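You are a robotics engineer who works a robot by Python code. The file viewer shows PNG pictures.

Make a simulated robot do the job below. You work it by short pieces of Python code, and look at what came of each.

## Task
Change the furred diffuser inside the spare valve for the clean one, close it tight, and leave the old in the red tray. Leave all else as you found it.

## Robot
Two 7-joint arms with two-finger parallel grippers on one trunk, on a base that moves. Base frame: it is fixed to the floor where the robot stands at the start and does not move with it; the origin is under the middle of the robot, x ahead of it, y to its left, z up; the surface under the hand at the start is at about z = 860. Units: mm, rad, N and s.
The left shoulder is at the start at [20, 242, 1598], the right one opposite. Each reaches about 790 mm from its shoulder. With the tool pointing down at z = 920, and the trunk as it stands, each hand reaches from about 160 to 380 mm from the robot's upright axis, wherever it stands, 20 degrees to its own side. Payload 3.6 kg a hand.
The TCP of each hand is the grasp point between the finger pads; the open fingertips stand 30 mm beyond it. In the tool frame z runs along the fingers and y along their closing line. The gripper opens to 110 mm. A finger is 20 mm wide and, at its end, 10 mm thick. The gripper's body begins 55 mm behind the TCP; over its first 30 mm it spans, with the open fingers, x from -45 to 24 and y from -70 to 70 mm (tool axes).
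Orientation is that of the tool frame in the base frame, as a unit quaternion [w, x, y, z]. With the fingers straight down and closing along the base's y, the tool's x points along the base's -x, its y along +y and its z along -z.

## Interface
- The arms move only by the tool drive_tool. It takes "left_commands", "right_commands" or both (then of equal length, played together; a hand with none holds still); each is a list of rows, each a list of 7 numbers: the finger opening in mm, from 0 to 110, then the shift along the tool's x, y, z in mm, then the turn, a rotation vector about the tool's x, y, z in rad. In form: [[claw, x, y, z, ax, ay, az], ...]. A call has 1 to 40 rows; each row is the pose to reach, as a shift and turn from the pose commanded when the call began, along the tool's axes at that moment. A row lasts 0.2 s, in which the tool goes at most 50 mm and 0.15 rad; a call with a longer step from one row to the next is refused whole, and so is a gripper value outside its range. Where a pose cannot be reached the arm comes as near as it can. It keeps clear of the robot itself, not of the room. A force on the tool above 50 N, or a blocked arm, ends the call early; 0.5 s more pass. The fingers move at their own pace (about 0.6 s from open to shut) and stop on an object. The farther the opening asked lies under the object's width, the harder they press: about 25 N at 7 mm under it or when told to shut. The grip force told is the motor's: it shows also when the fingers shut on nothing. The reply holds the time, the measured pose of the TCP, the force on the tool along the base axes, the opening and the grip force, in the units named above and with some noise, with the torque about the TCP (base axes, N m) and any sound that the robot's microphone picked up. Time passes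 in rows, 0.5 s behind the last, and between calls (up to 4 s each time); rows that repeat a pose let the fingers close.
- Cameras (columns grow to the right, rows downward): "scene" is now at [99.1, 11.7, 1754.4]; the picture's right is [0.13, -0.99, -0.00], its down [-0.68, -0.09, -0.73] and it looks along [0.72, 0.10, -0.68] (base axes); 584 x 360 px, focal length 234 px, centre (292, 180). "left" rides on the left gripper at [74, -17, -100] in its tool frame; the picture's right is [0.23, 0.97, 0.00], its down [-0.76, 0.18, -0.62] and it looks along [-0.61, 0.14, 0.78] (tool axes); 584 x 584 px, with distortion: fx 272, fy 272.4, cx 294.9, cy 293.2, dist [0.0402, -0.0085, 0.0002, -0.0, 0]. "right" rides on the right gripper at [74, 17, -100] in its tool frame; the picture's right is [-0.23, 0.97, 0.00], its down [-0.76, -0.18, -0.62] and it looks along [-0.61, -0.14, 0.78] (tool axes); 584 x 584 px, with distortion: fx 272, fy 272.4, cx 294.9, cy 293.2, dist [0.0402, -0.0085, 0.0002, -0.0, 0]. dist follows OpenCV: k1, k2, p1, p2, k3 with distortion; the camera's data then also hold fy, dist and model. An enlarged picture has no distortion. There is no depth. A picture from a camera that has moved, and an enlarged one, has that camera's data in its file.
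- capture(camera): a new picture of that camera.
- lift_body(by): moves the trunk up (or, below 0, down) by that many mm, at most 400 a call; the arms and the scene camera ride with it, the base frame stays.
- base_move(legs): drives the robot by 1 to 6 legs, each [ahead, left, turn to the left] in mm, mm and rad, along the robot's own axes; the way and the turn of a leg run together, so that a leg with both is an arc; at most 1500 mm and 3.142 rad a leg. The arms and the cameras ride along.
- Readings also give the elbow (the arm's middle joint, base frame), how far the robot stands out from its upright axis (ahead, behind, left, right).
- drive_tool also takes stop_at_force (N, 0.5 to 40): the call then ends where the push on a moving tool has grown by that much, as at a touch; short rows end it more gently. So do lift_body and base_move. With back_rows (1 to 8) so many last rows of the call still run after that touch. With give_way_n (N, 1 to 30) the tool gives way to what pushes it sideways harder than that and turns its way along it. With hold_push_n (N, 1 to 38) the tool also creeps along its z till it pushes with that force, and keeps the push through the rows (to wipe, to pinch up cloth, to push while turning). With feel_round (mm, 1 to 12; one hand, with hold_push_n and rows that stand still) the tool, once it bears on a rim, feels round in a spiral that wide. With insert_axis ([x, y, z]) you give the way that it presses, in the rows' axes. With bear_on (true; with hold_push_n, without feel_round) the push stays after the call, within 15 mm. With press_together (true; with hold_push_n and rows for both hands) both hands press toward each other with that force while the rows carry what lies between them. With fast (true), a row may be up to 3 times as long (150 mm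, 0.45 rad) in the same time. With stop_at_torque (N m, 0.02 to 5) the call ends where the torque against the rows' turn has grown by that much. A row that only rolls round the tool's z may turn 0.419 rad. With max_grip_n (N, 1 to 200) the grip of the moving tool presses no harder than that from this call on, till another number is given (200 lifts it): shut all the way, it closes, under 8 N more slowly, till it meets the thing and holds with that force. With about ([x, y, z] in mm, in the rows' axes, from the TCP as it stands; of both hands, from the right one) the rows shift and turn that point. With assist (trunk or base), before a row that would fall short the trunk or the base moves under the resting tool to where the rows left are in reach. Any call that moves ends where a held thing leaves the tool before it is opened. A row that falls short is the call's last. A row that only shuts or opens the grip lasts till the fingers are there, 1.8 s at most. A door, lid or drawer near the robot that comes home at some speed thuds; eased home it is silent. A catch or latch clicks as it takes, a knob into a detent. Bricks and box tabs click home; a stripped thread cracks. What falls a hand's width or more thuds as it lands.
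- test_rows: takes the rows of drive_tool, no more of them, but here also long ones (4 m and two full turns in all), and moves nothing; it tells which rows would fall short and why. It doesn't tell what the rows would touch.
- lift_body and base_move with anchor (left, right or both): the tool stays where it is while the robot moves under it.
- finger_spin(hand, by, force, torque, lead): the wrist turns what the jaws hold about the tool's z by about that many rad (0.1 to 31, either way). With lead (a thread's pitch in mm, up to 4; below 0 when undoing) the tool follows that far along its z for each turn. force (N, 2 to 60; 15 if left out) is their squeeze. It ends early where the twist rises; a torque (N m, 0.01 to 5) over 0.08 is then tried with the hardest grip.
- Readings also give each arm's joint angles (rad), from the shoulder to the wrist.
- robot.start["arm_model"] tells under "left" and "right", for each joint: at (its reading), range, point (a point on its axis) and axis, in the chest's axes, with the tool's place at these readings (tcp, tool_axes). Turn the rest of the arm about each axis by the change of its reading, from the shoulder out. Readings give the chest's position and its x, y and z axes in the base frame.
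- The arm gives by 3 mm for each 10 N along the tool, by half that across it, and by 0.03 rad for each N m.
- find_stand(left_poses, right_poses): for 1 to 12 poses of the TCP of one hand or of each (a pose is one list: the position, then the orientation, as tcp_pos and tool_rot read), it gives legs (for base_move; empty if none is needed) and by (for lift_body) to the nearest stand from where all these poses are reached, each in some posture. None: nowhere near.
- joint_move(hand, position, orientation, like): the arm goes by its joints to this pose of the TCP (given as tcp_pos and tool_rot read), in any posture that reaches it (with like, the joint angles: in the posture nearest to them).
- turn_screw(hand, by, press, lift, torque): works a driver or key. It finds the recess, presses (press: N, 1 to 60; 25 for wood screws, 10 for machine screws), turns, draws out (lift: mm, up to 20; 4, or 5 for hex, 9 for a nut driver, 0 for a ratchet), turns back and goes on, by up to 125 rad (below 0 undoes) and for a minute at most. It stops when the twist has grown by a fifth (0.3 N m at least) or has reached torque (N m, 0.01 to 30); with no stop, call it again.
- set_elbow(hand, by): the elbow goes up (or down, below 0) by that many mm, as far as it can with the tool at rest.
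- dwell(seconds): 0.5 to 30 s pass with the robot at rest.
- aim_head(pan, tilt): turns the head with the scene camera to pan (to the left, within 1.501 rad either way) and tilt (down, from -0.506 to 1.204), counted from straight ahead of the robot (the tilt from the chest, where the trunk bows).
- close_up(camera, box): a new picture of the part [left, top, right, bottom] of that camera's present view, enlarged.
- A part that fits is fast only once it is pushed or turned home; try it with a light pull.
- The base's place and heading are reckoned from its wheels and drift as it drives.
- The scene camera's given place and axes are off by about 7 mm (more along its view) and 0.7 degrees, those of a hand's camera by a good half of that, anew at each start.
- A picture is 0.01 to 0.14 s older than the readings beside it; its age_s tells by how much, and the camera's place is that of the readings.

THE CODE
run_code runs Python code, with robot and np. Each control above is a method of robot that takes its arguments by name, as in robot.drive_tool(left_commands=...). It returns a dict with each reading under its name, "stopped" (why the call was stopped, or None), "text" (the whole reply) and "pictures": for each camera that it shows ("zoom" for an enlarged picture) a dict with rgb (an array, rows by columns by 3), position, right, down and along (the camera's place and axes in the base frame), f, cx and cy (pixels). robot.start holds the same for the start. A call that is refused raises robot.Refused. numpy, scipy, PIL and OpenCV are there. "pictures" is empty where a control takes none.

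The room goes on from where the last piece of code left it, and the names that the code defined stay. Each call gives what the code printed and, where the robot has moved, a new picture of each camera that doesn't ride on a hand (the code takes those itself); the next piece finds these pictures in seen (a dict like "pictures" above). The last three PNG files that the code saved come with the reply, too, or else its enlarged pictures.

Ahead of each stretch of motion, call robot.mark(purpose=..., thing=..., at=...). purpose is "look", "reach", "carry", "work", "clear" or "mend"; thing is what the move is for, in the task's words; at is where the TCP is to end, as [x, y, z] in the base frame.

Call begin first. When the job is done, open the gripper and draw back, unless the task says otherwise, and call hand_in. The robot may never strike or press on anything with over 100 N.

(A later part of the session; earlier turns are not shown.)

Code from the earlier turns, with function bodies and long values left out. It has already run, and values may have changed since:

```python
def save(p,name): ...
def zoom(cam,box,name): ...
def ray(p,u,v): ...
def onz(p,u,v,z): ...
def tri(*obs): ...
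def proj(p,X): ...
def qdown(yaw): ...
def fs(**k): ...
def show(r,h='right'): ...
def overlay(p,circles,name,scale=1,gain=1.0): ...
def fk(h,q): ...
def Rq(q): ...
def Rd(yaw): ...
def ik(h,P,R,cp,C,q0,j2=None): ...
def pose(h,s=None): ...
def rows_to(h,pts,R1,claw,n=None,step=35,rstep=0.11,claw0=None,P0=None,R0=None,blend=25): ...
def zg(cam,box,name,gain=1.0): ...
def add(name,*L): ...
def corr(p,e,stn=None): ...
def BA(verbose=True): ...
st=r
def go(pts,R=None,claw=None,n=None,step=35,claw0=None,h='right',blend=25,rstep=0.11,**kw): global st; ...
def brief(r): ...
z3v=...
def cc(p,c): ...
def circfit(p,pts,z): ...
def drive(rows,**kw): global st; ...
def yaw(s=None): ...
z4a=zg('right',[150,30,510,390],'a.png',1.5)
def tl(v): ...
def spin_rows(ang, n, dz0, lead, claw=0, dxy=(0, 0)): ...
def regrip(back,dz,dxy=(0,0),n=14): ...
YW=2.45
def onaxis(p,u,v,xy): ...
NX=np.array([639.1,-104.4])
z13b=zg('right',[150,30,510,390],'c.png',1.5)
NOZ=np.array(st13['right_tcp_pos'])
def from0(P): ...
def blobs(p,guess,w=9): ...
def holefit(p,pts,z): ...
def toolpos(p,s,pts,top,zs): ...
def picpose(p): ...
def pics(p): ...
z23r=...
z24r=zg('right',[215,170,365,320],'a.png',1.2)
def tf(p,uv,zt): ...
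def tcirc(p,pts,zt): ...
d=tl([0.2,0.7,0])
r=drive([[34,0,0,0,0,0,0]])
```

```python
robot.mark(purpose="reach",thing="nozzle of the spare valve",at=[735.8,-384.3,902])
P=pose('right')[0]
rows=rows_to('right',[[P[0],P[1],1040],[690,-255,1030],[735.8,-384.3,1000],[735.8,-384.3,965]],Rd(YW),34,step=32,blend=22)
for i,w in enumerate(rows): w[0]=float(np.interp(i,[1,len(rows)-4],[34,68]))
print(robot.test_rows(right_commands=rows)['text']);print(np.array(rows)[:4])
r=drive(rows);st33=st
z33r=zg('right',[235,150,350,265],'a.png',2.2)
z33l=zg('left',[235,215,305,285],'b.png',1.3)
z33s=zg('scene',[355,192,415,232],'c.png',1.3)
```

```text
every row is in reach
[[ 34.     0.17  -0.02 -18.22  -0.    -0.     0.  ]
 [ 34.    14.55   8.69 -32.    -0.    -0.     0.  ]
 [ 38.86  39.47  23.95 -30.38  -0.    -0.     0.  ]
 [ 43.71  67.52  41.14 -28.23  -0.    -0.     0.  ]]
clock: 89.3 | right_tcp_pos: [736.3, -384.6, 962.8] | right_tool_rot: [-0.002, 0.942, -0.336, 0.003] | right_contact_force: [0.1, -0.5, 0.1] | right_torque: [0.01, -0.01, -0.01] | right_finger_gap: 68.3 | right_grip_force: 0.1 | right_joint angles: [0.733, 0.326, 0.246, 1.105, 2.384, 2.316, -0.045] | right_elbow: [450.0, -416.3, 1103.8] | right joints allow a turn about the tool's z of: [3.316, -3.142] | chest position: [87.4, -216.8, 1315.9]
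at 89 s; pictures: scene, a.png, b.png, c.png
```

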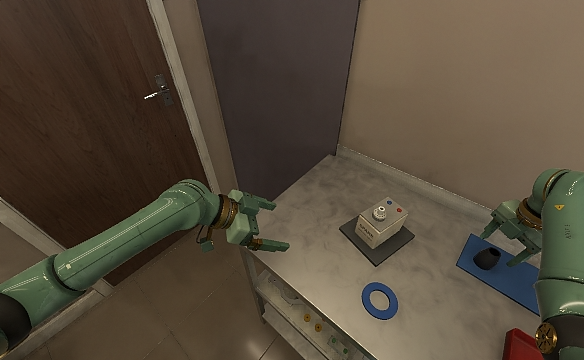

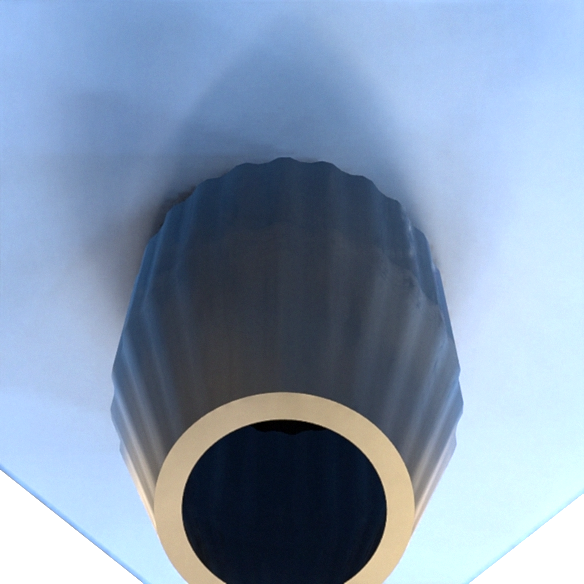

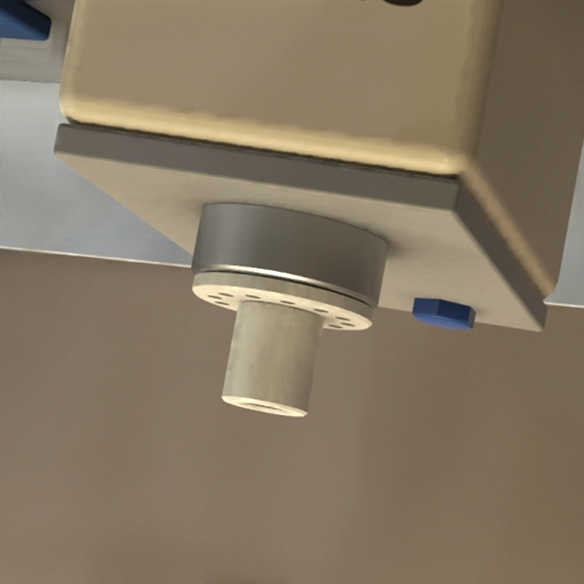

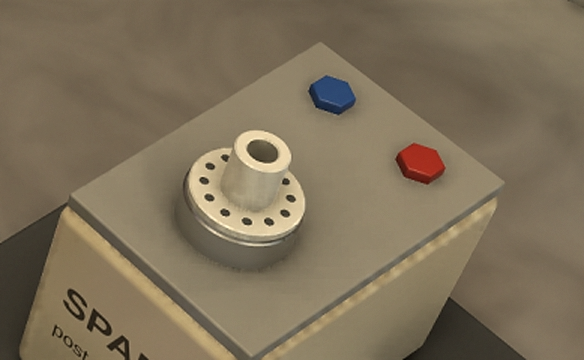

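```python
P,R=picpose(z33r);print(P)
for z in (923,924.5,926):
    c,rad=circfit(cc(z33r,'r'),[(155,510),(414.5,510),(285,392)],z);print(z,c,rad,R.T@(np.r_[c,z]-P))
for zt in (-21,-22,-23):print(zt,'first grip',tcirc(z4a,[(167.5,481),(288,481),(227,441),(227,525)],zt),'last',tcirc(z13b,[(168,480),(290,480),(228,438),(228,524)],zt))
c,rad=circfit(cc(z33r,'r'),[(155,510),(414.5,510),(285,392)],924.5)
rows=rows_to('right',[[c[0],c[1],901.5]],Rd(YW),58,n=4,claw0=68,P0=P)
r=drive(rows);st34=st
z34r=zg('right',[190,170,410,390],'a.png',2.0)
```

```text
[ 736.32 -383.49  960.23]
923 [ 737.73 -385.51] 14.311550588111867 [ 2.27  0.93 37.23]
924.5 [ 738.23 -386.2 ] 14.151837463311185 [ 3.1   1.14 35.73]
926 [ 738.72 -386.89] 13.992124338506835 [ 3.92  1.35 34.23]
-21 first grip (array([-0.63,  0.01]), np.float64(14.538400059261834)) last (array([-0.09,  0.45]), np.float64(14.716044334499653))
-22 first grip (array([0.38, 0.27]), np.float64(14.347398635871901)) last (array([0.92, 0.7 ]), np.float64(14.522665875317099))
-23 first grip (array([1.39, 0.53]), np.float64(14.156397212481965)) last (array([1.92, 0.96]), np.float64(14.329287416134544))
clock: 91.1 | right_tcp_pos: [739.1, -386.2, 905.6] | right_tool_rot: [0.002, 0.94, -0.34, -0.003] | right_contact_force: [-0.7, -0.4, 0.7] | right_torque: [0.03, -0.03, -0.03] | right_finger_gap: 57.1 | right_grip_force: 0.1 | right_joint angles: [0.763, 0.262, 0.368, 0.89, 2.421, 2.014, 0.068] | right_elbow: [452.4, -397.6, 1103.3] | right joints allow a turn about the tool's z of: [3.142, -3.316] | chest position: [87.4, -216.8, 1315.9]
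at 91 s; pictures: scene, a.png
```

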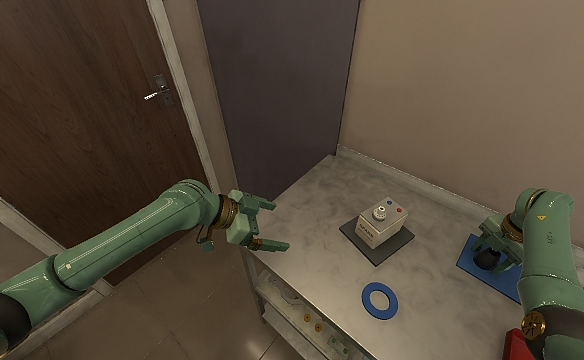

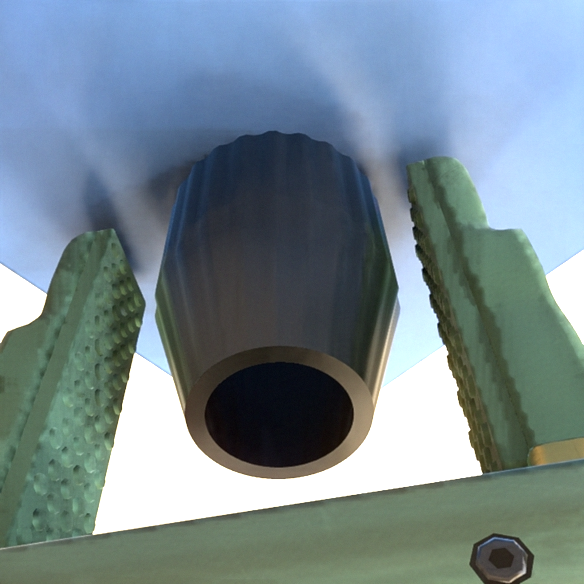

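```python
print(picpose(z34r)[0])
for zt in (-18,-19,-20,-21):print(zt,tcirc(z34r,[(185,411),(374,411),(279,345),(279,478)],zt))
for zt in (-21,-22,-23,-24):print(zt,tcirc(z3v,[(160.5,425),(358,427),(260,360),(260,498)],zt))
```

```text
[ 739.48 -384.7   905.47]
-18 (array([-1.8 ,  2.05]), np.float64(14.438984400103404))
-19 (array([-0.81,  2.28]), np.float64(14.25645256786176))
-20 (array([0.18, 2.5 ]), np.float64(14.073920735620117))
-21 (array([1.16, 2.73]), np.float64(13.891388903378482))
-21 (array([-1.89, -1.11]), np.float64(14.946854634766373))
-22 (array([-0.86, -0.83]), np.float64(14.75045396924858))
-23 (array([ 0.17, -0.56]), np.float64(14.554053303730786))
-24 (array([ 1.2 , -0.28]), np.float64(14.357652638212997))
at 91 s; pictures: none, as the robot has not moved
```

```python
r=drive([[54,-1.4,1.9,3.7,0,0,0],[54,-1.4,1.9,3.7,0,0,0],[0,-1.4,1.9,3.7,0,0,0]]);st35=st
z35r=zg('right',[190,170,410,390],'a.png',2.0)
if 41<r['right_finger_gap']<45:
    robot.mark(purpose="carry",thing="nozzle of the spare valve",at=[638.8,-104.3,1000])
    P=pose('right')[0]
    r=go([[P[0],P[1],1000],[690,-250,1042],[638.8,-104.3,1042],[638.8,-104.3,1035]],Rd(YW),0,step=30,blend=40);st36=st
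    z36r=zg('right',[190,150,410,370],'b.png',1.6)
    z36l=zg('left',[215,215,325,325],'c.png',1.4)
```

```text
clock: 92.7 | right_tcp_pos: [736.7, -385.8, 902.1] | right_tool_rot: [0.003, 0.94, -0.34, -0.003] | right_contact_force: [0.0, 0.4, -0.6] | right_mean force: [-0.08, 0.02, 0.05] | right_torque: [0.0, 0.0, 0.01] | right_finger_gap: 43.3 | right_grip_force: 24.7 | right_joint angles: [0.752, 0.258, 0.374, 0.899, 2.419, 2.011, 0.07] | right_elbow: [447.8, -399.2, 1104.6] | right joints allow a turn about the tool's z of: [3.142, -3.316] | chest position: [87.4, -216.8, 1315.9]
clock: 95.9 | right_tcp_pos: [638.7, -105.7, 1036.9] | right_tool_rot: [0.001, 0.94, -0.34, 0.001] | right_contact_force: [-0.9, -0.6, 0.3] | right_torque: [-0.01, -0.01, -0.02] | right_finger_gap: 43.3 | right_grip_force: 25.0 | right_joint angles: [0.902, -0.037, -0.222, 1.18, 2.143, 2.7, 0.281] | right_elbow: [431.2, -284.4, 1131.9] | right joints allow a turn about the tool's z of: [2.967, -3.665] | chest position: [87.4, -216.3, 1315.2]
at 96 s; pictures: scene, a.png, b.png, c.png
```

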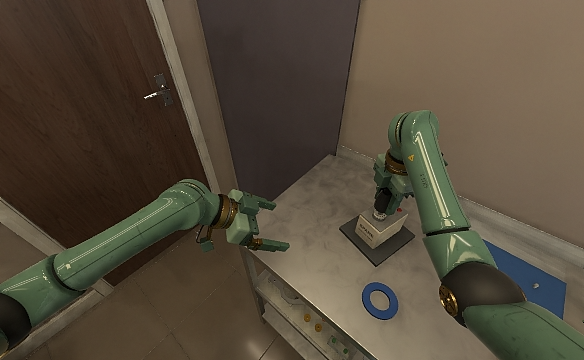

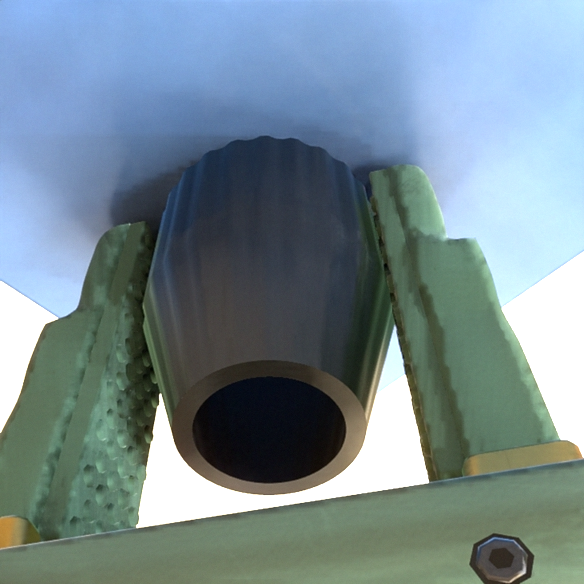

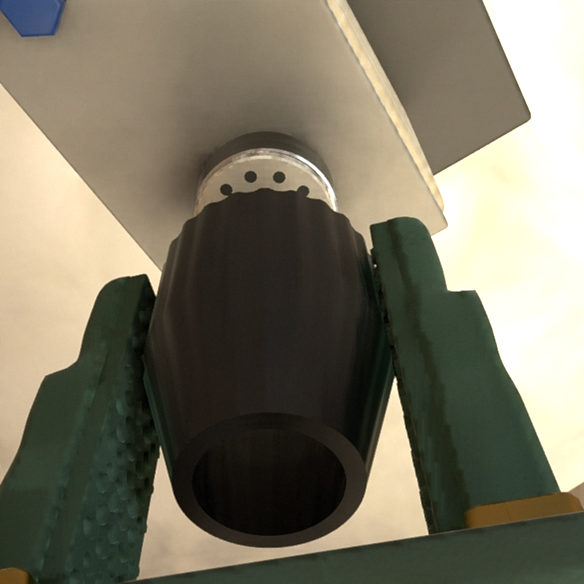

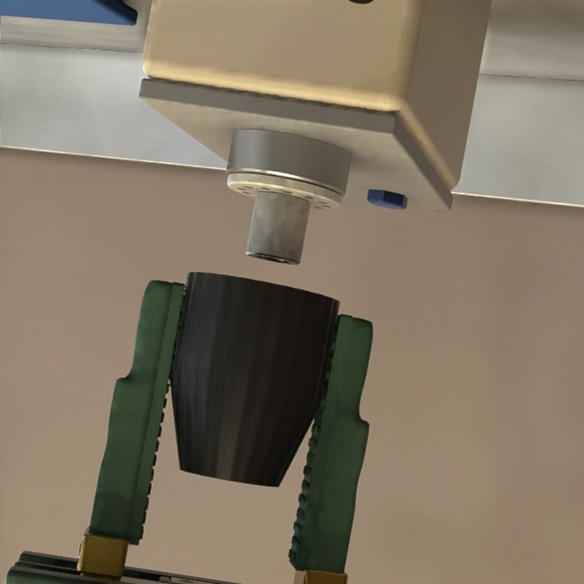

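```python
for zt in (-21,-22,-23):print(zt,tcirc(z35r,[(173,427),(366,427),(269,360),(269,495)],zt))
print('bottom front edge',tf(z35r,(265,136),35),tf(z4a,(227,303),35),tf(z13b,(227,303),35))
P,R=picpose(z36r);print(P)
zz=zg('right',[250,190,370,310],'a.png',1.2)
for z in (969,970,971):
    c,rad=circfit(cc(z36r,'r'),[(195,212),(337,212),(266,148)],z);print('neck',z,c,rad,R.T@(np.r_[c,z]-P))
for p,a in ((z36r,(447,227)),(z23r,(568,348)),(z24r,(577,284))):
    P,R=picpose(p);T=onz(cc(p,'r'),*a,958);print(T,T-P,Rd(YW).T@(T-P))
L=cc(z36l,'l')
for n,a,b in (('neck top',(226,169),(347,189)),('flange',(227,180),(341,199)),('stem top',(246,252),(300,260)),('noz bottom',(188,272),(340,300)),('noz top',(179,470),(279,487))):
    A=onaxis(L,*a,NX);B=onaxis(L,*b,NX);print(n,(A+B)/2,np.linalg.norm(A-B),Rd(YW)[:,1]@((A+B)/2-np.r_[NX,0]))
```

```text
-21 (array([-1.88,  0.48]), np.float64(14.564906982023011))
-22 (array([-0.85,  0.73]), np.float64(14.373580061050125))
-23 (array([0.18, 0.99]), np.float64(14.182253140077247))
bottom front edge [20.6   4.79 35.  ] [21.55  4.67 35.  ] [21.56  4.67 35.  ]
[ 639.76 -104.94 1036.61]
neck 969 [ 639.83 -104.15] 17.42330841627194 [-0.65 -0.55 67.61]
neck 970 [ 640.11 -104.54] 17.31766475255745 [-0.18 -0.42 66.61]
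neck 971 [ 640.39 -104.94] 17.212021088823715 [ 0.28 -0.3  65.61]
[ 596.86 -126.31  958.  ] [-42.9  -21.38 -78.61] [-19.41  43.83  78.61]
[ 596.53 -127.15  958.  ] [-43.01 -22.39 -71.71] [-18.85  44.68  71.71]
[ 597.02 -127.4   958.  ] [-43.02 -22.7  -66.39] [-18.65  44.92  66.39]
neck top [ 638.6  -103.83  969.66] 35.32563329741353 -0.1250535778707693
flange [ 638.57 -104.02  972.78] 33.28895416439807 0.04687254070398432
stem top [ 639.12 -104.12  992.3 ] 15.739753742755129 -0.22763184217536686
noz bottom [ 637.78 -104.23 1001.43] 44.40587958754253 0.7119720290223487
noz top [ 638.26 -104.7  1058.09] 29.15412514585385 0.7649975383848299
at 96 s; pictures: a.png
```

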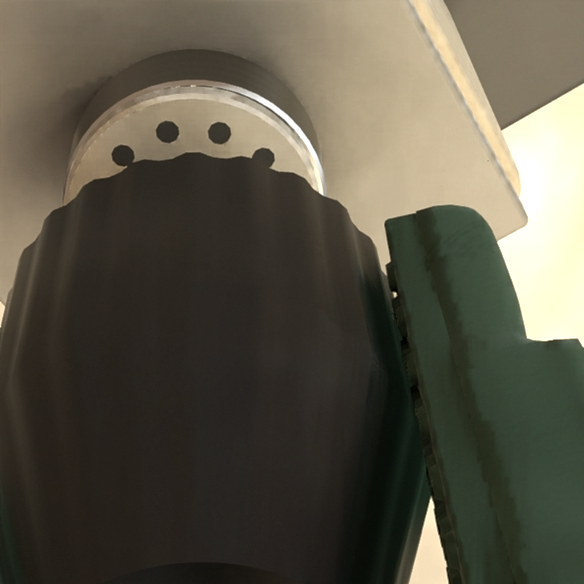

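```python
r=drive([[0,*(np.array([0.4,-0.85,0])+tl([0,0,-z])),0,0,0] for z in (5,10,15,20,24,27,29.5,32,34,36,37.5,39,40.5,42)],stop_at_force=5);st37=st
z37r=zg('right',[150,30,510,390],'b.png',1.5)
z37l=zg('left',[215,200,325,310],'c.png',1.5)
```

```text
clock: 98.4 | right_tcp_pos: [639.4, -104.1, 1005.8] | right_tool_rot: [0.001, 0.94, -0.34, 0.001] | right_contact_force: [0.2, -0.3, 2.5] | right_torque: [-0.09, 0.08, 0.0] | right_finger_gap: 43.3 | right_grip_force: 25.3 | right_joint angles: [0.862, -0.087, -0.145, 1.124, 2.194, 2.506, 0.377] | right_elbow: [421.2, -278.1, 1119.6] | right joints allow a turn about the tool's z of: [2.793, -3.665] | chest position: [87.1, -216.6, 1315.6] | stopped in row 10 (right hand): the force on the tool changed by as much as was asked; the commanded pose now lies on the row's line, as far along as the tool got
at 98 s; pictures: scene, b.png, c.png
```

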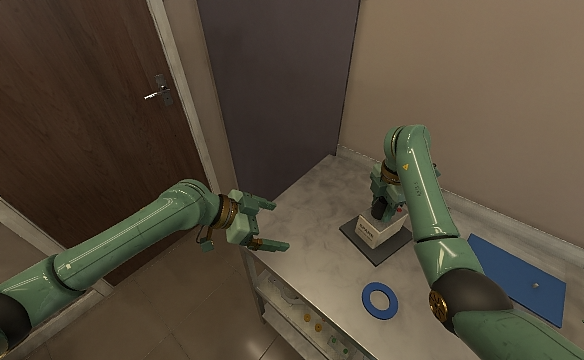

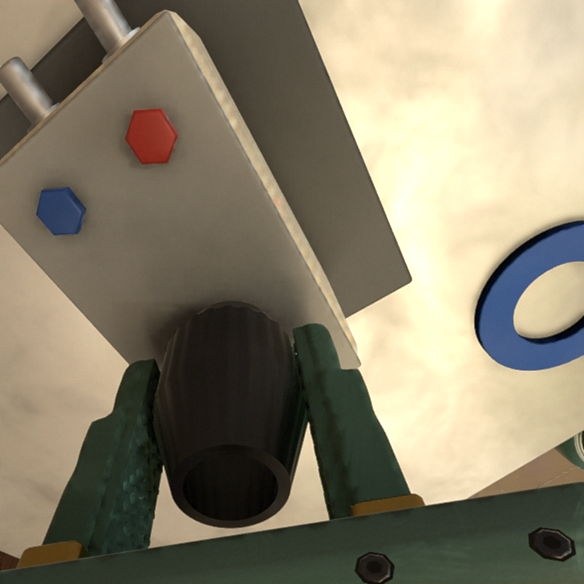

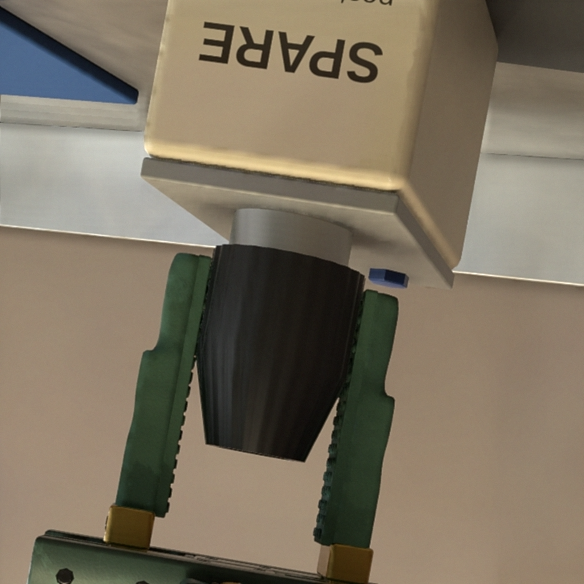

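```python
r=drive([[0,0.4,0.6,-0.8,0,0,0]]+[[0,0.4,0.6,z,0,0,0] for z in (0,1.5,3,4.5,6,7.5,9)],stop_at_force=5);st38=st
z38r=zg('right',[150,30,510,390],'b.png',1.5)
z38l=zg('left',[215,200,325,310],'c.png',1.5)
```

```text
clock: 100.0 | right_tcp_pos: [639.8, -106.2, 1004.6] | right_tool_rot: [-0.001, 0.94, -0.34, 0.004] | right_contact_force: [0.1, -0.4, -0.6] | right_torque: [0.01, -0.05, -0.01] | right_finger_gap: 43.3 | right_grip_force: 25.5 | right_joint angles: [0.853, -0.086, -0.143, 1.138, 2.19, 2.508, 0.374] | right_elbow: [417.6, -276.3, 1119.1] | right joints allow a turn about the tool's z of: [2.793, -3.665] | chest position: [87.2, -216.6, 1315.6] | stopped in row 6 (right hand): the force on the tool changed by as much as was asked; the commanded pose now lies on the row's line, as far along as the tool got
at 100 s; pictures: scene, b.png, c.png
```

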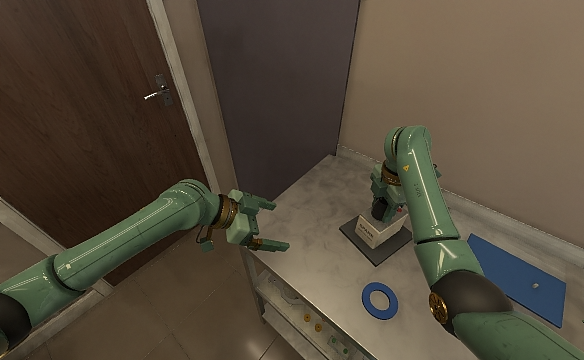

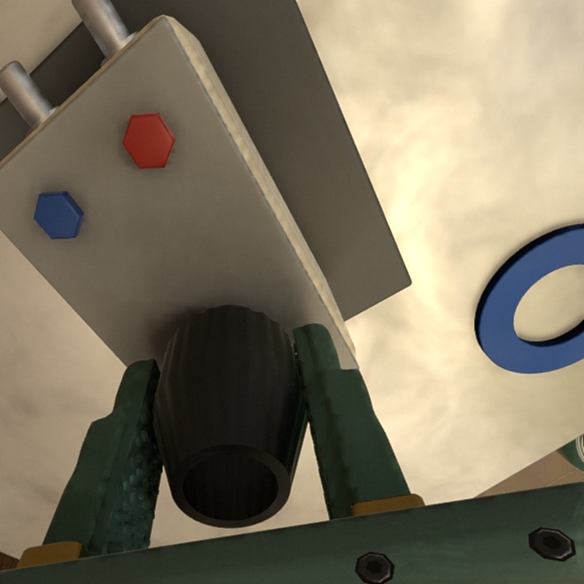

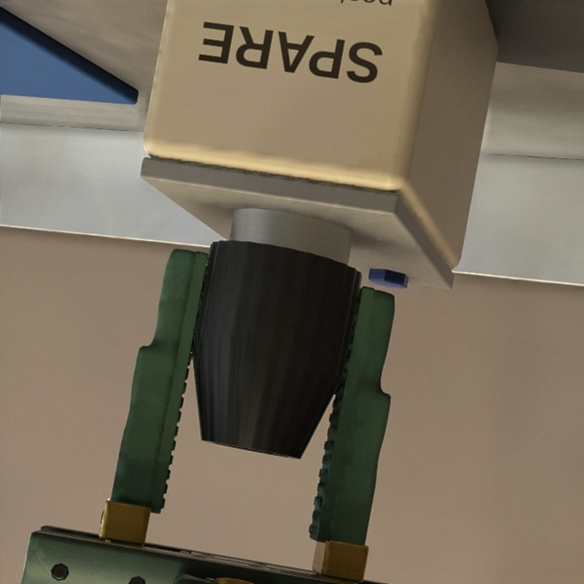

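```python
z39l=zg('left',[245,228,295,278],'a.png',1.8)
z39s=zg('scene',[358,195,403,225],'b.png',2.0)
z39r=zg('right',[245,195,335,285],'c.png',3.0)
```

```text
at 100 s; pictures: a.png, b.png, c.png
```

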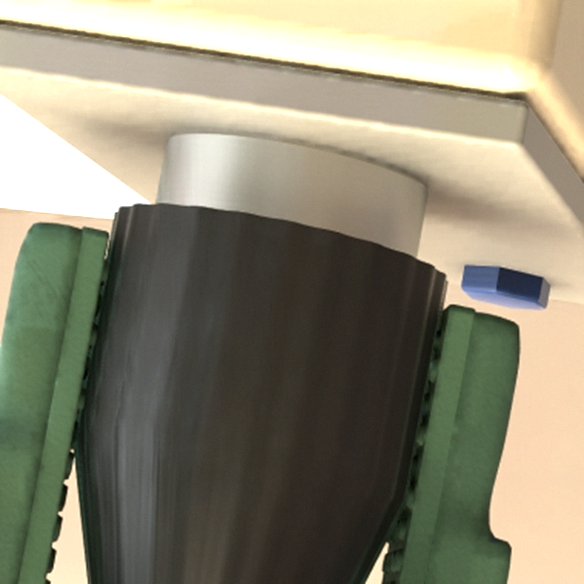

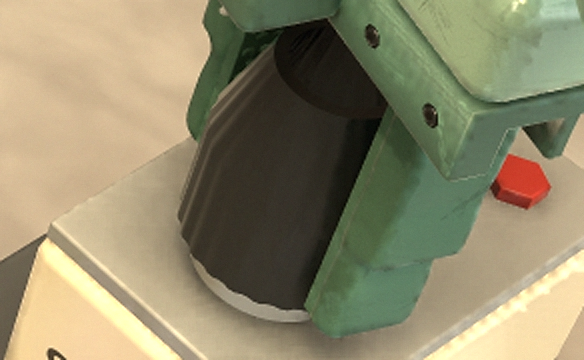

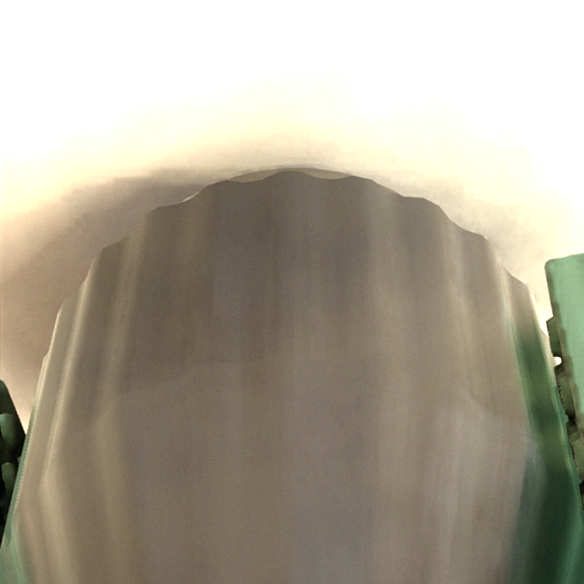

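```python
robot.mark(purpose="work",thing="nozzle of the spare valve",at=[639,-104.5,993.5])
r=drive([[0,0.3,-0.5,z,0,0,0] for z in (0,1.5,3,4.5,6,7.5)],stop_at_force=9);st40=st
z40l=zg('left',[245,228,295,278],'a.png',1.6)
z40b=zg('left',[215,200,325,310],'c.png',1.5)
```

```text
clock: 101.7 | right_tcp_pos: [640.9, -106.1, 1000.5] | right_tool_rot: [0.0, 0.94, -0.34, 0.004] | right_contact_force: [2.3, 2.4, -2.2] | right_torque: [-0.09, 0.09, 0.01] | right_finger_gap: 43.3 | right_grip_force: 24.9 | right_joint angles: [0.85, -0.093, -0.131, 1.127, 2.194, 2.482, 0.384] | right_elbow: [417.6, -277.3, 1118.3] | right joints allow a turn about the tool's z of: [2.793, -3.665] | chest position: [87.5, -216.4, 1317.2] | stopped in row 6 (right hand): the force on the tool changed by as much as was asked; the commanded pose now lies on the row's line, as far along as the tool got
at 102 s; pictures: scene, a.png, c.png
```

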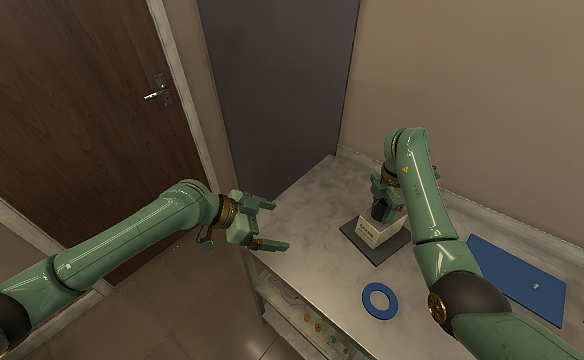

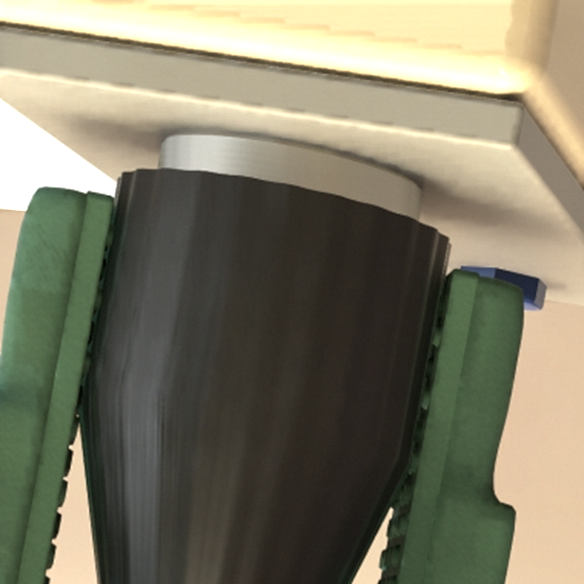

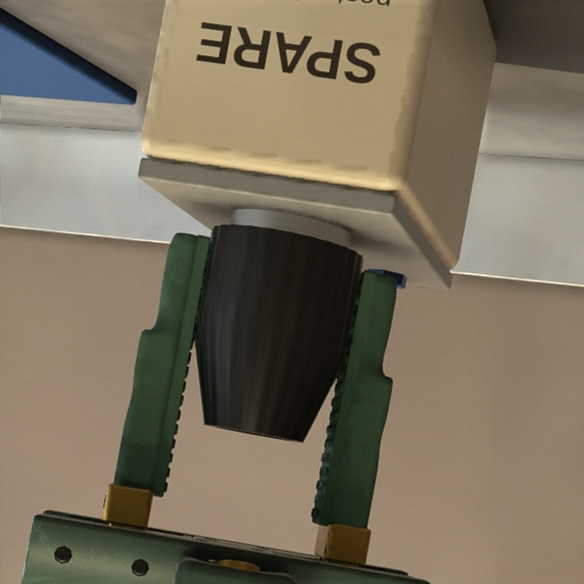

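```python
r=drive(spin_rows(-2.2,13,-2.0,3.5,dxy=(0.3,0.5)),stop_at_torque=0.4);print(yaw());st41=st
z41l=zg('left',[215,200,325,310],'c.png',1.5)
z41r=zg('right',[150,30,510,390],'b.png',1.5)
```

```text
clock: 104.6 | right_tcp_pos: [637.7, -104.8, 997.2] | right_tool_rot: [-0.004, -0.126, 0.992, -0.001] | right_contact_force: [-7.8, -3.9, 3.6] | right_torque: [-0.04, 0.08, 0.04] | right_finger_gap: 43.3 | right_grip_force: 25.7 | right_joint angles: [0.86, -0.283, 0.194, 1.108, 1.869, 2.416, 2.419] | right_elbow: [389.5, -237.4, 1128.0] | right joints allow a turn about the tool's z of: [0.524, -5.934] | chest position: [86.0, -217.5, 1316.8]
0.25267522599511616
at 105 s; pictures: scene, c.png, b.png
```

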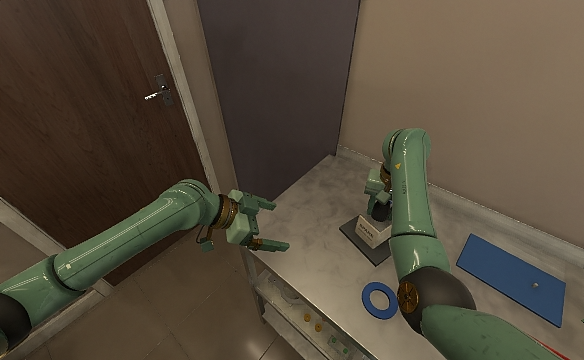

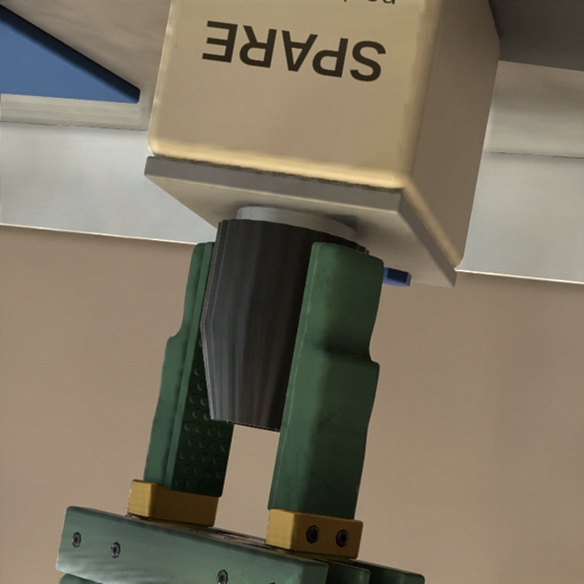

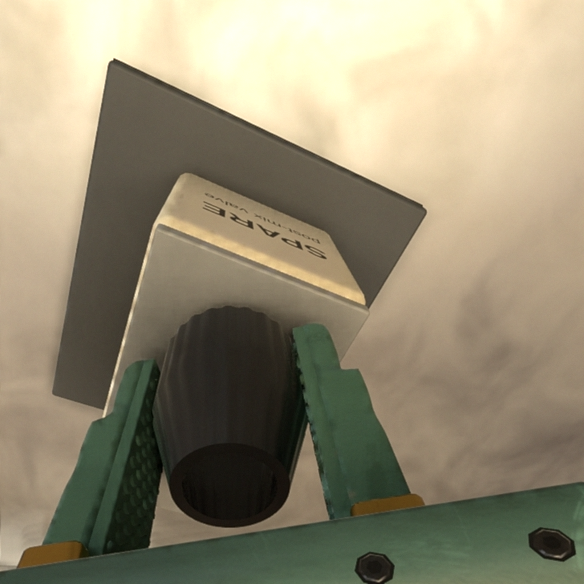

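```python
regrip(-5.4,1.0,(-1.2,-0.4));print(yaw());st42=st
z42r=zg('right',[190,170,410,390],'a.png',1.6)
F=np.array(st['right_contact_force'])
r=drive(spin_rows(-5.3,24,-0.8,3.5,dxy=np.clip(F[:2]*0.1,-0.5,0.5)),stop_at_torque=0.4);print(yaw());st43=st
z43l=zg('left',[215,200,325,310],'c.png',1.5)
z43r=zg('right',[190,170,410,390],'b.png',1.6)
```

```text
clock: 109.0 | right_tcp_pos: [639.7, -105.8, 997.3] | right_tool_rot: [-0.004, 0.31, 0.951, -0.003] | right_contact_force: [1.2, 0.8, 0.3] | right_mean force: [1.07, 1.12, 0.03] | right_torque: [0.05, 0.01, 0.01] | right_finger_gap: 42.8 | right_grip_force: 25.3 | right_joint angles: [0.895, 0.058, -0.394, 1.108, 2.567, 2.419, -2.599] | right_elbow: [444.8, -309.2, 1127.7] | right joints allow a turn about the tool's z of: [5.934, -0.524] | chest position: [87.7, -216.6, 1317.0]
-0.6302462736638399
clock: 114.2 | right_tcp_pos: [639.9, -104.3, 994.6] | right_tool_rot: [-0.003, -0.175, 0.985, -0.005] | right_contact_force: [5.0, 3.9, 0.6] | right_torque: [0.03, -0.01, 0.04] | right_finger_gap: 42.7 | right_grip_force: 24.6 | right_joint angles: [0.859, -0.288, 0.201, 1.103, 1.873, 2.389, 2.335] | right_elbow: [387.5, -234.9, 1125.5] | right joints allow a turn about the tool's z of: [0.698, -5.76] | chest position: [87.8, -217.4, 1316.7]
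0.3516269055448587
at 114 s; pictures: scene, a.png, c.png, b.png
```

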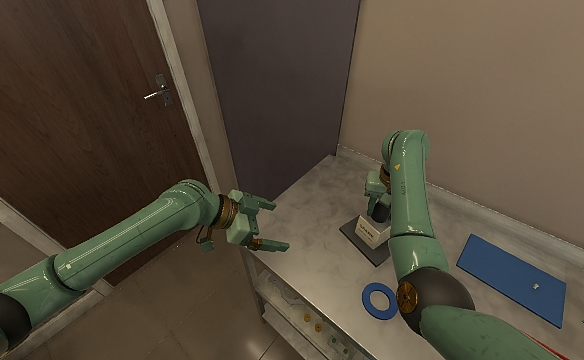

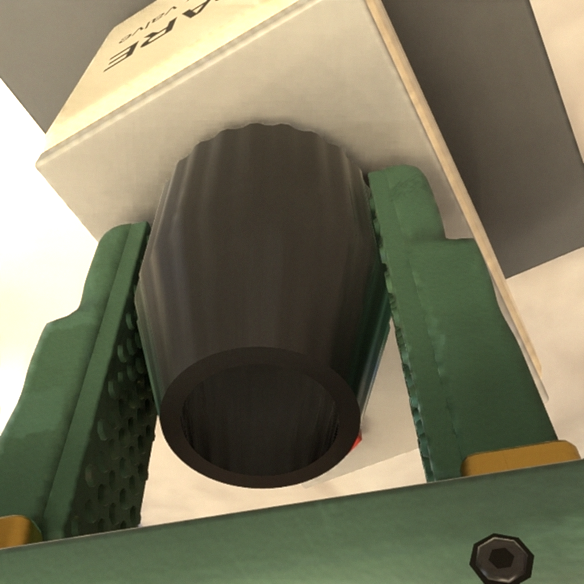

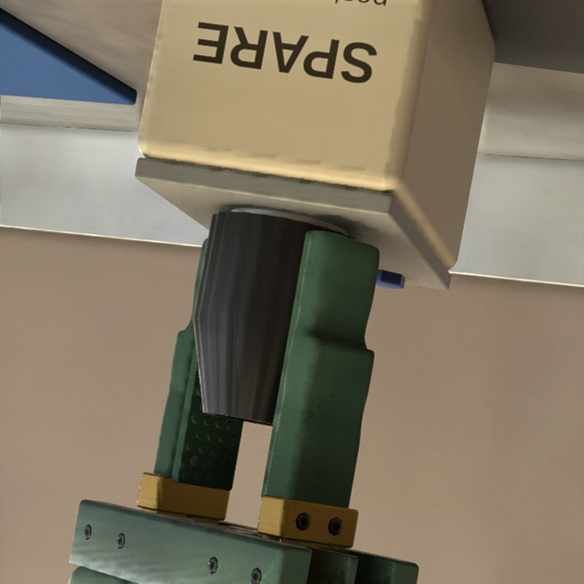

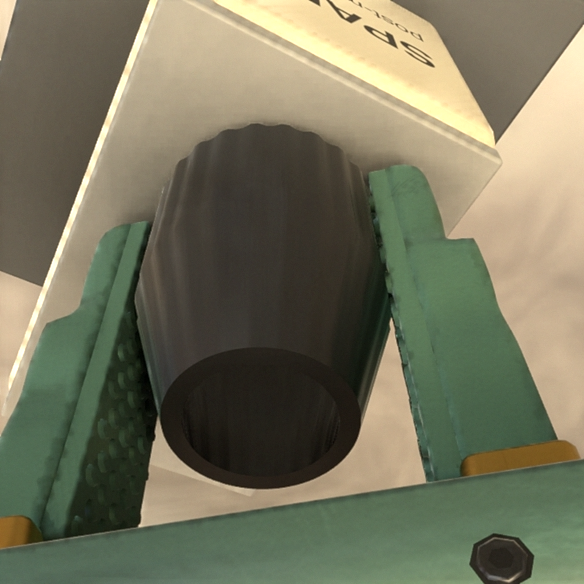

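```python
regrip(-5.3,0.0,(-0.7,0.7));print(yaw());st44=st
z44r=zg('right',[190,170,410,390],'a.png',1.6)
ax=tl([0,0,1]);angs=np.r_[np.arange(0.2,2.81,0.2),np.arange(2.9,5.35,0.1)]
r=drive([[0,*tl([0,0,-0.5*min(1,a/0.6)-3.4*a/2/np.pi]),*(-ax*a)] for a in angs],stop_at_torque=0.35);print(yaw());st45=st
z45l=zg('left',[215,200,325,310],'c.png',1.5)
z45r=zg('right',[190,170,410,390],'b.png',1.6)
```

```text
clock: 119.8 | right_tcp_pos: [637.3, -104.3, 993.8] | right_tool_rot: [-0.003, 0.312, 0.95, -0.004] | right_contact_force: [-1.4, -1.9, 0.3] | right_mean force: [-1.16, -1.04, 0.3] | right_torque: [-0.01, -0.07, 0.04] | right_finger_gap: 42.3 | right_grip_force: 24.9 | right_joint angles: [0.888, 0.049, -0.389, 1.101, 2.564, 2.402, -2.587] | right_elbow: [440.4, -306.2, 1123.7] | right joints allow a turn about the tool's z of: [5.934, -0.524] | chest position: [87.4, -216.6, 1316.8]
-0.634661190269081
clock: 128.4 | right_tcp_pos: [638.9, -105.4, 991.4] | right_tool_rot: [-0.003, -0.299, 0.954, -0.003] | right_contact_force: [0.1, -0.5, 1.4] | right_torque: [0.02, 0.02, -0.18] | right_finger_gap: 42.4 | right_grip_force: 24.8 | right_joint angles: [0.853, -0.279, 0.187, 1.096, 1.895, 2.379, 2.096] | right_elbow: [387.8, -238.4, 1121.7] | right joints allow a turn about the tool's z of: [0.873, -5.585] | chest position: [87.2, -216.4, 1317.1] | stopped in row 37 (right hand): the torque grew by the amount asked; the commanded pose is now the measured one
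0.6074256931361784
at 128 s; pictures: scene, a.png, c.png, b.png
```

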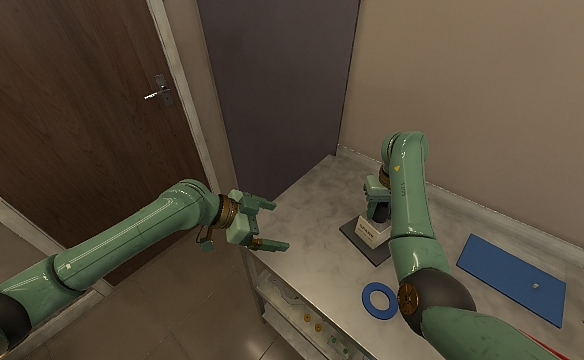

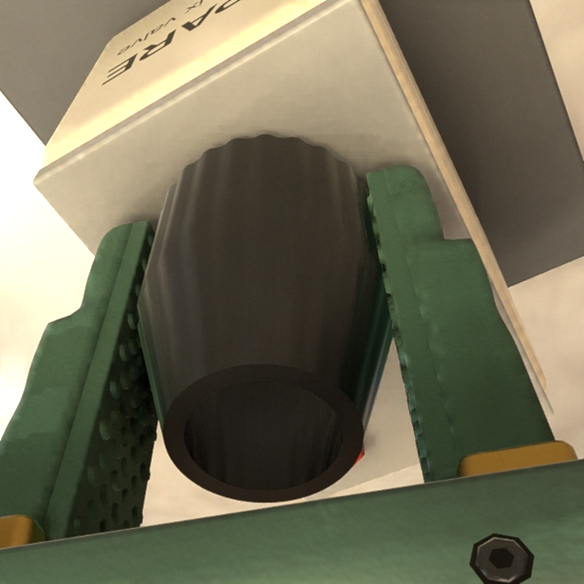

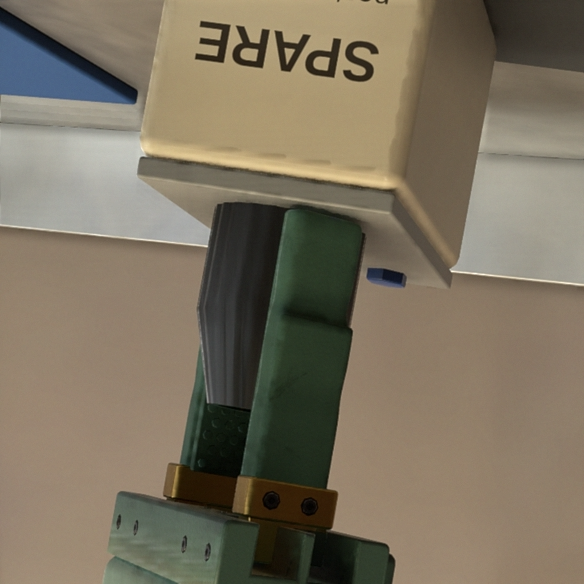

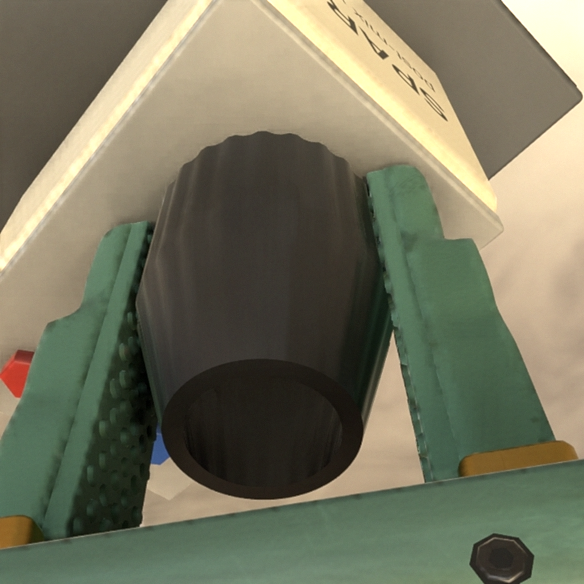

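```python
r=drive([[0,0,0,0,0,0,a] for a in (0.012,0.024,0.036,0.048,0.06,0.06,0.06)],stop_at_torque=1.1);print(yaw());st46=st
z46r=zg('right',[190,170,410,390],'b.png',1.6)
```

```text
clock: 130.7 | right_tcp_pos: [638.6, -105.6, 991.4] | right_tool_rot: [-0.003, -0.285, 0.958, -0.003] | right_contact_force: [1.4, 0.4, 1.9] | right_mean force: [0.77, 0.16, 2.22] | right_torque: [0.05, 0.07, 0.81] | right_finger_gap: 42.6 | right_grip_force: 24.7 | right_joint angles: [0.848, -0.244, 0.127, 1.094, 1.95, 2.402, 2.145] | right_elbow: [395.5, -245.0, 1122.8] | right joints allow a turn about the tool's z of: [0.873, -5.585] | chest position: [87.9, -218.2, 1317.2]
0.5782986045543598
at 131 s; pictures: scene, b.png
```

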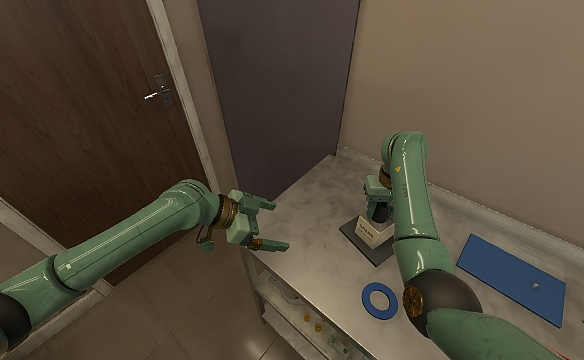

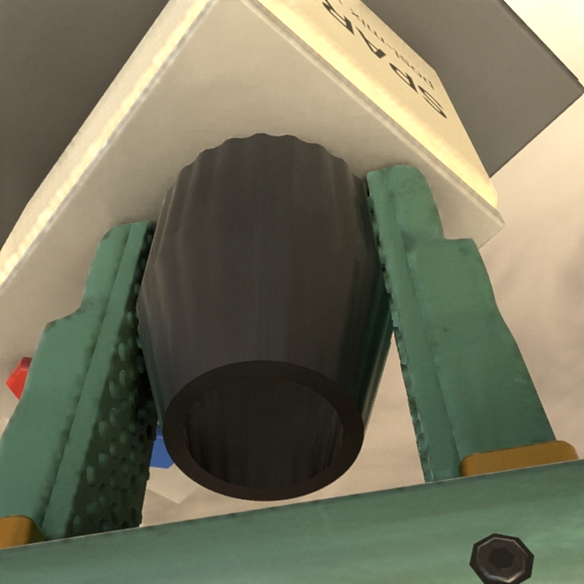

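```python
P=pose('right')[0]
for tgt in ([640,-240,1062],[670,-240,1062],[690,-230,1058]):
    rows=rows_to('right',[[P[0],P[1],1062],tgt],None,76,step=28,blend=12)
    t=robot.test_rows(right_commands=rows)['text'];print(tgt,t)
    if 'every row' in t:break
if 'every row' in t:
    robot.mark(purpose="clear",thing="nozzle of the spare valve",at=tgt)
    print(np.array(rows)[:5,:4])
    r=drive([[76,0,0,0,0,0,0]]*2+rows)
    zf1=zg('left',[215,210,325,320],'a.png',1.8)
    zf2=zg('scene',[320,170,584,360],'b.png',1.2)
    zf3=zg('left',[0,80,240,320],'c.png',1.3)
```

```text
[640, -240, 1062] every row is in reach
[[ 76.     0.13  -0.07 -16.84]
 [ 76.     0.3   -0.16 -40.72]
 [ 76.     2.52  -3.42 -68.2 ]
 [ 76.    18.91 -29.09 -70.34]
 [ 76.    35.54 -55.17 -70.11]]
clock: 133.6 | right_tcp_pos: [635.1, -239.4, 1060.4] | right_tool_rot: [-0.002, -0.274, 0.962, -0.003] | right_contact_force: [0.3, -0.1, -0.2] | right_torque: [0.0, 0.01, -0.01] | right_finger_gap: 76.8 | right_grip_force: 0.0 | right_joint angles: [0.881, -0.412, 0.618, 1.606, 1.045, 2.831, 1.145] | right_elbow: [371.1, -217.0, 1135.6] | right joints allow a turn about the tool's z of: [1.745, -4.014] | chest position: [88.1, -218.2, 1316.9]
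at 134 s; pictures: scene, a.png, b.png, c.png
```

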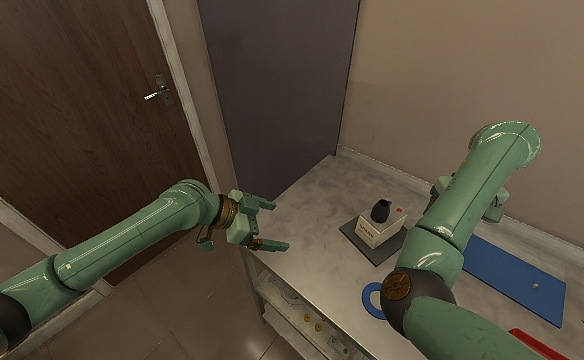

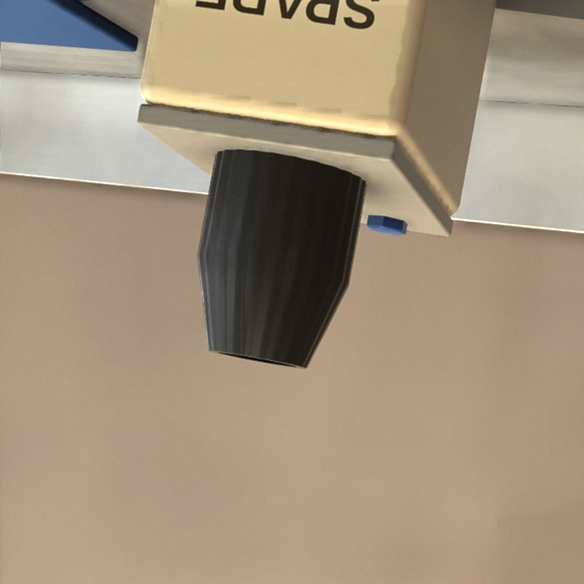

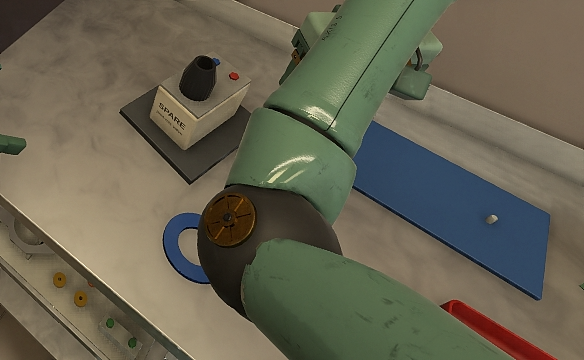

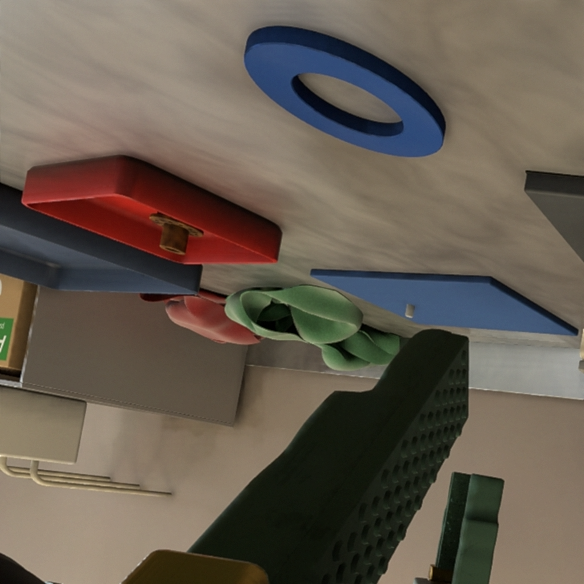

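Request:
hand_in()

```text
Handed in.
```

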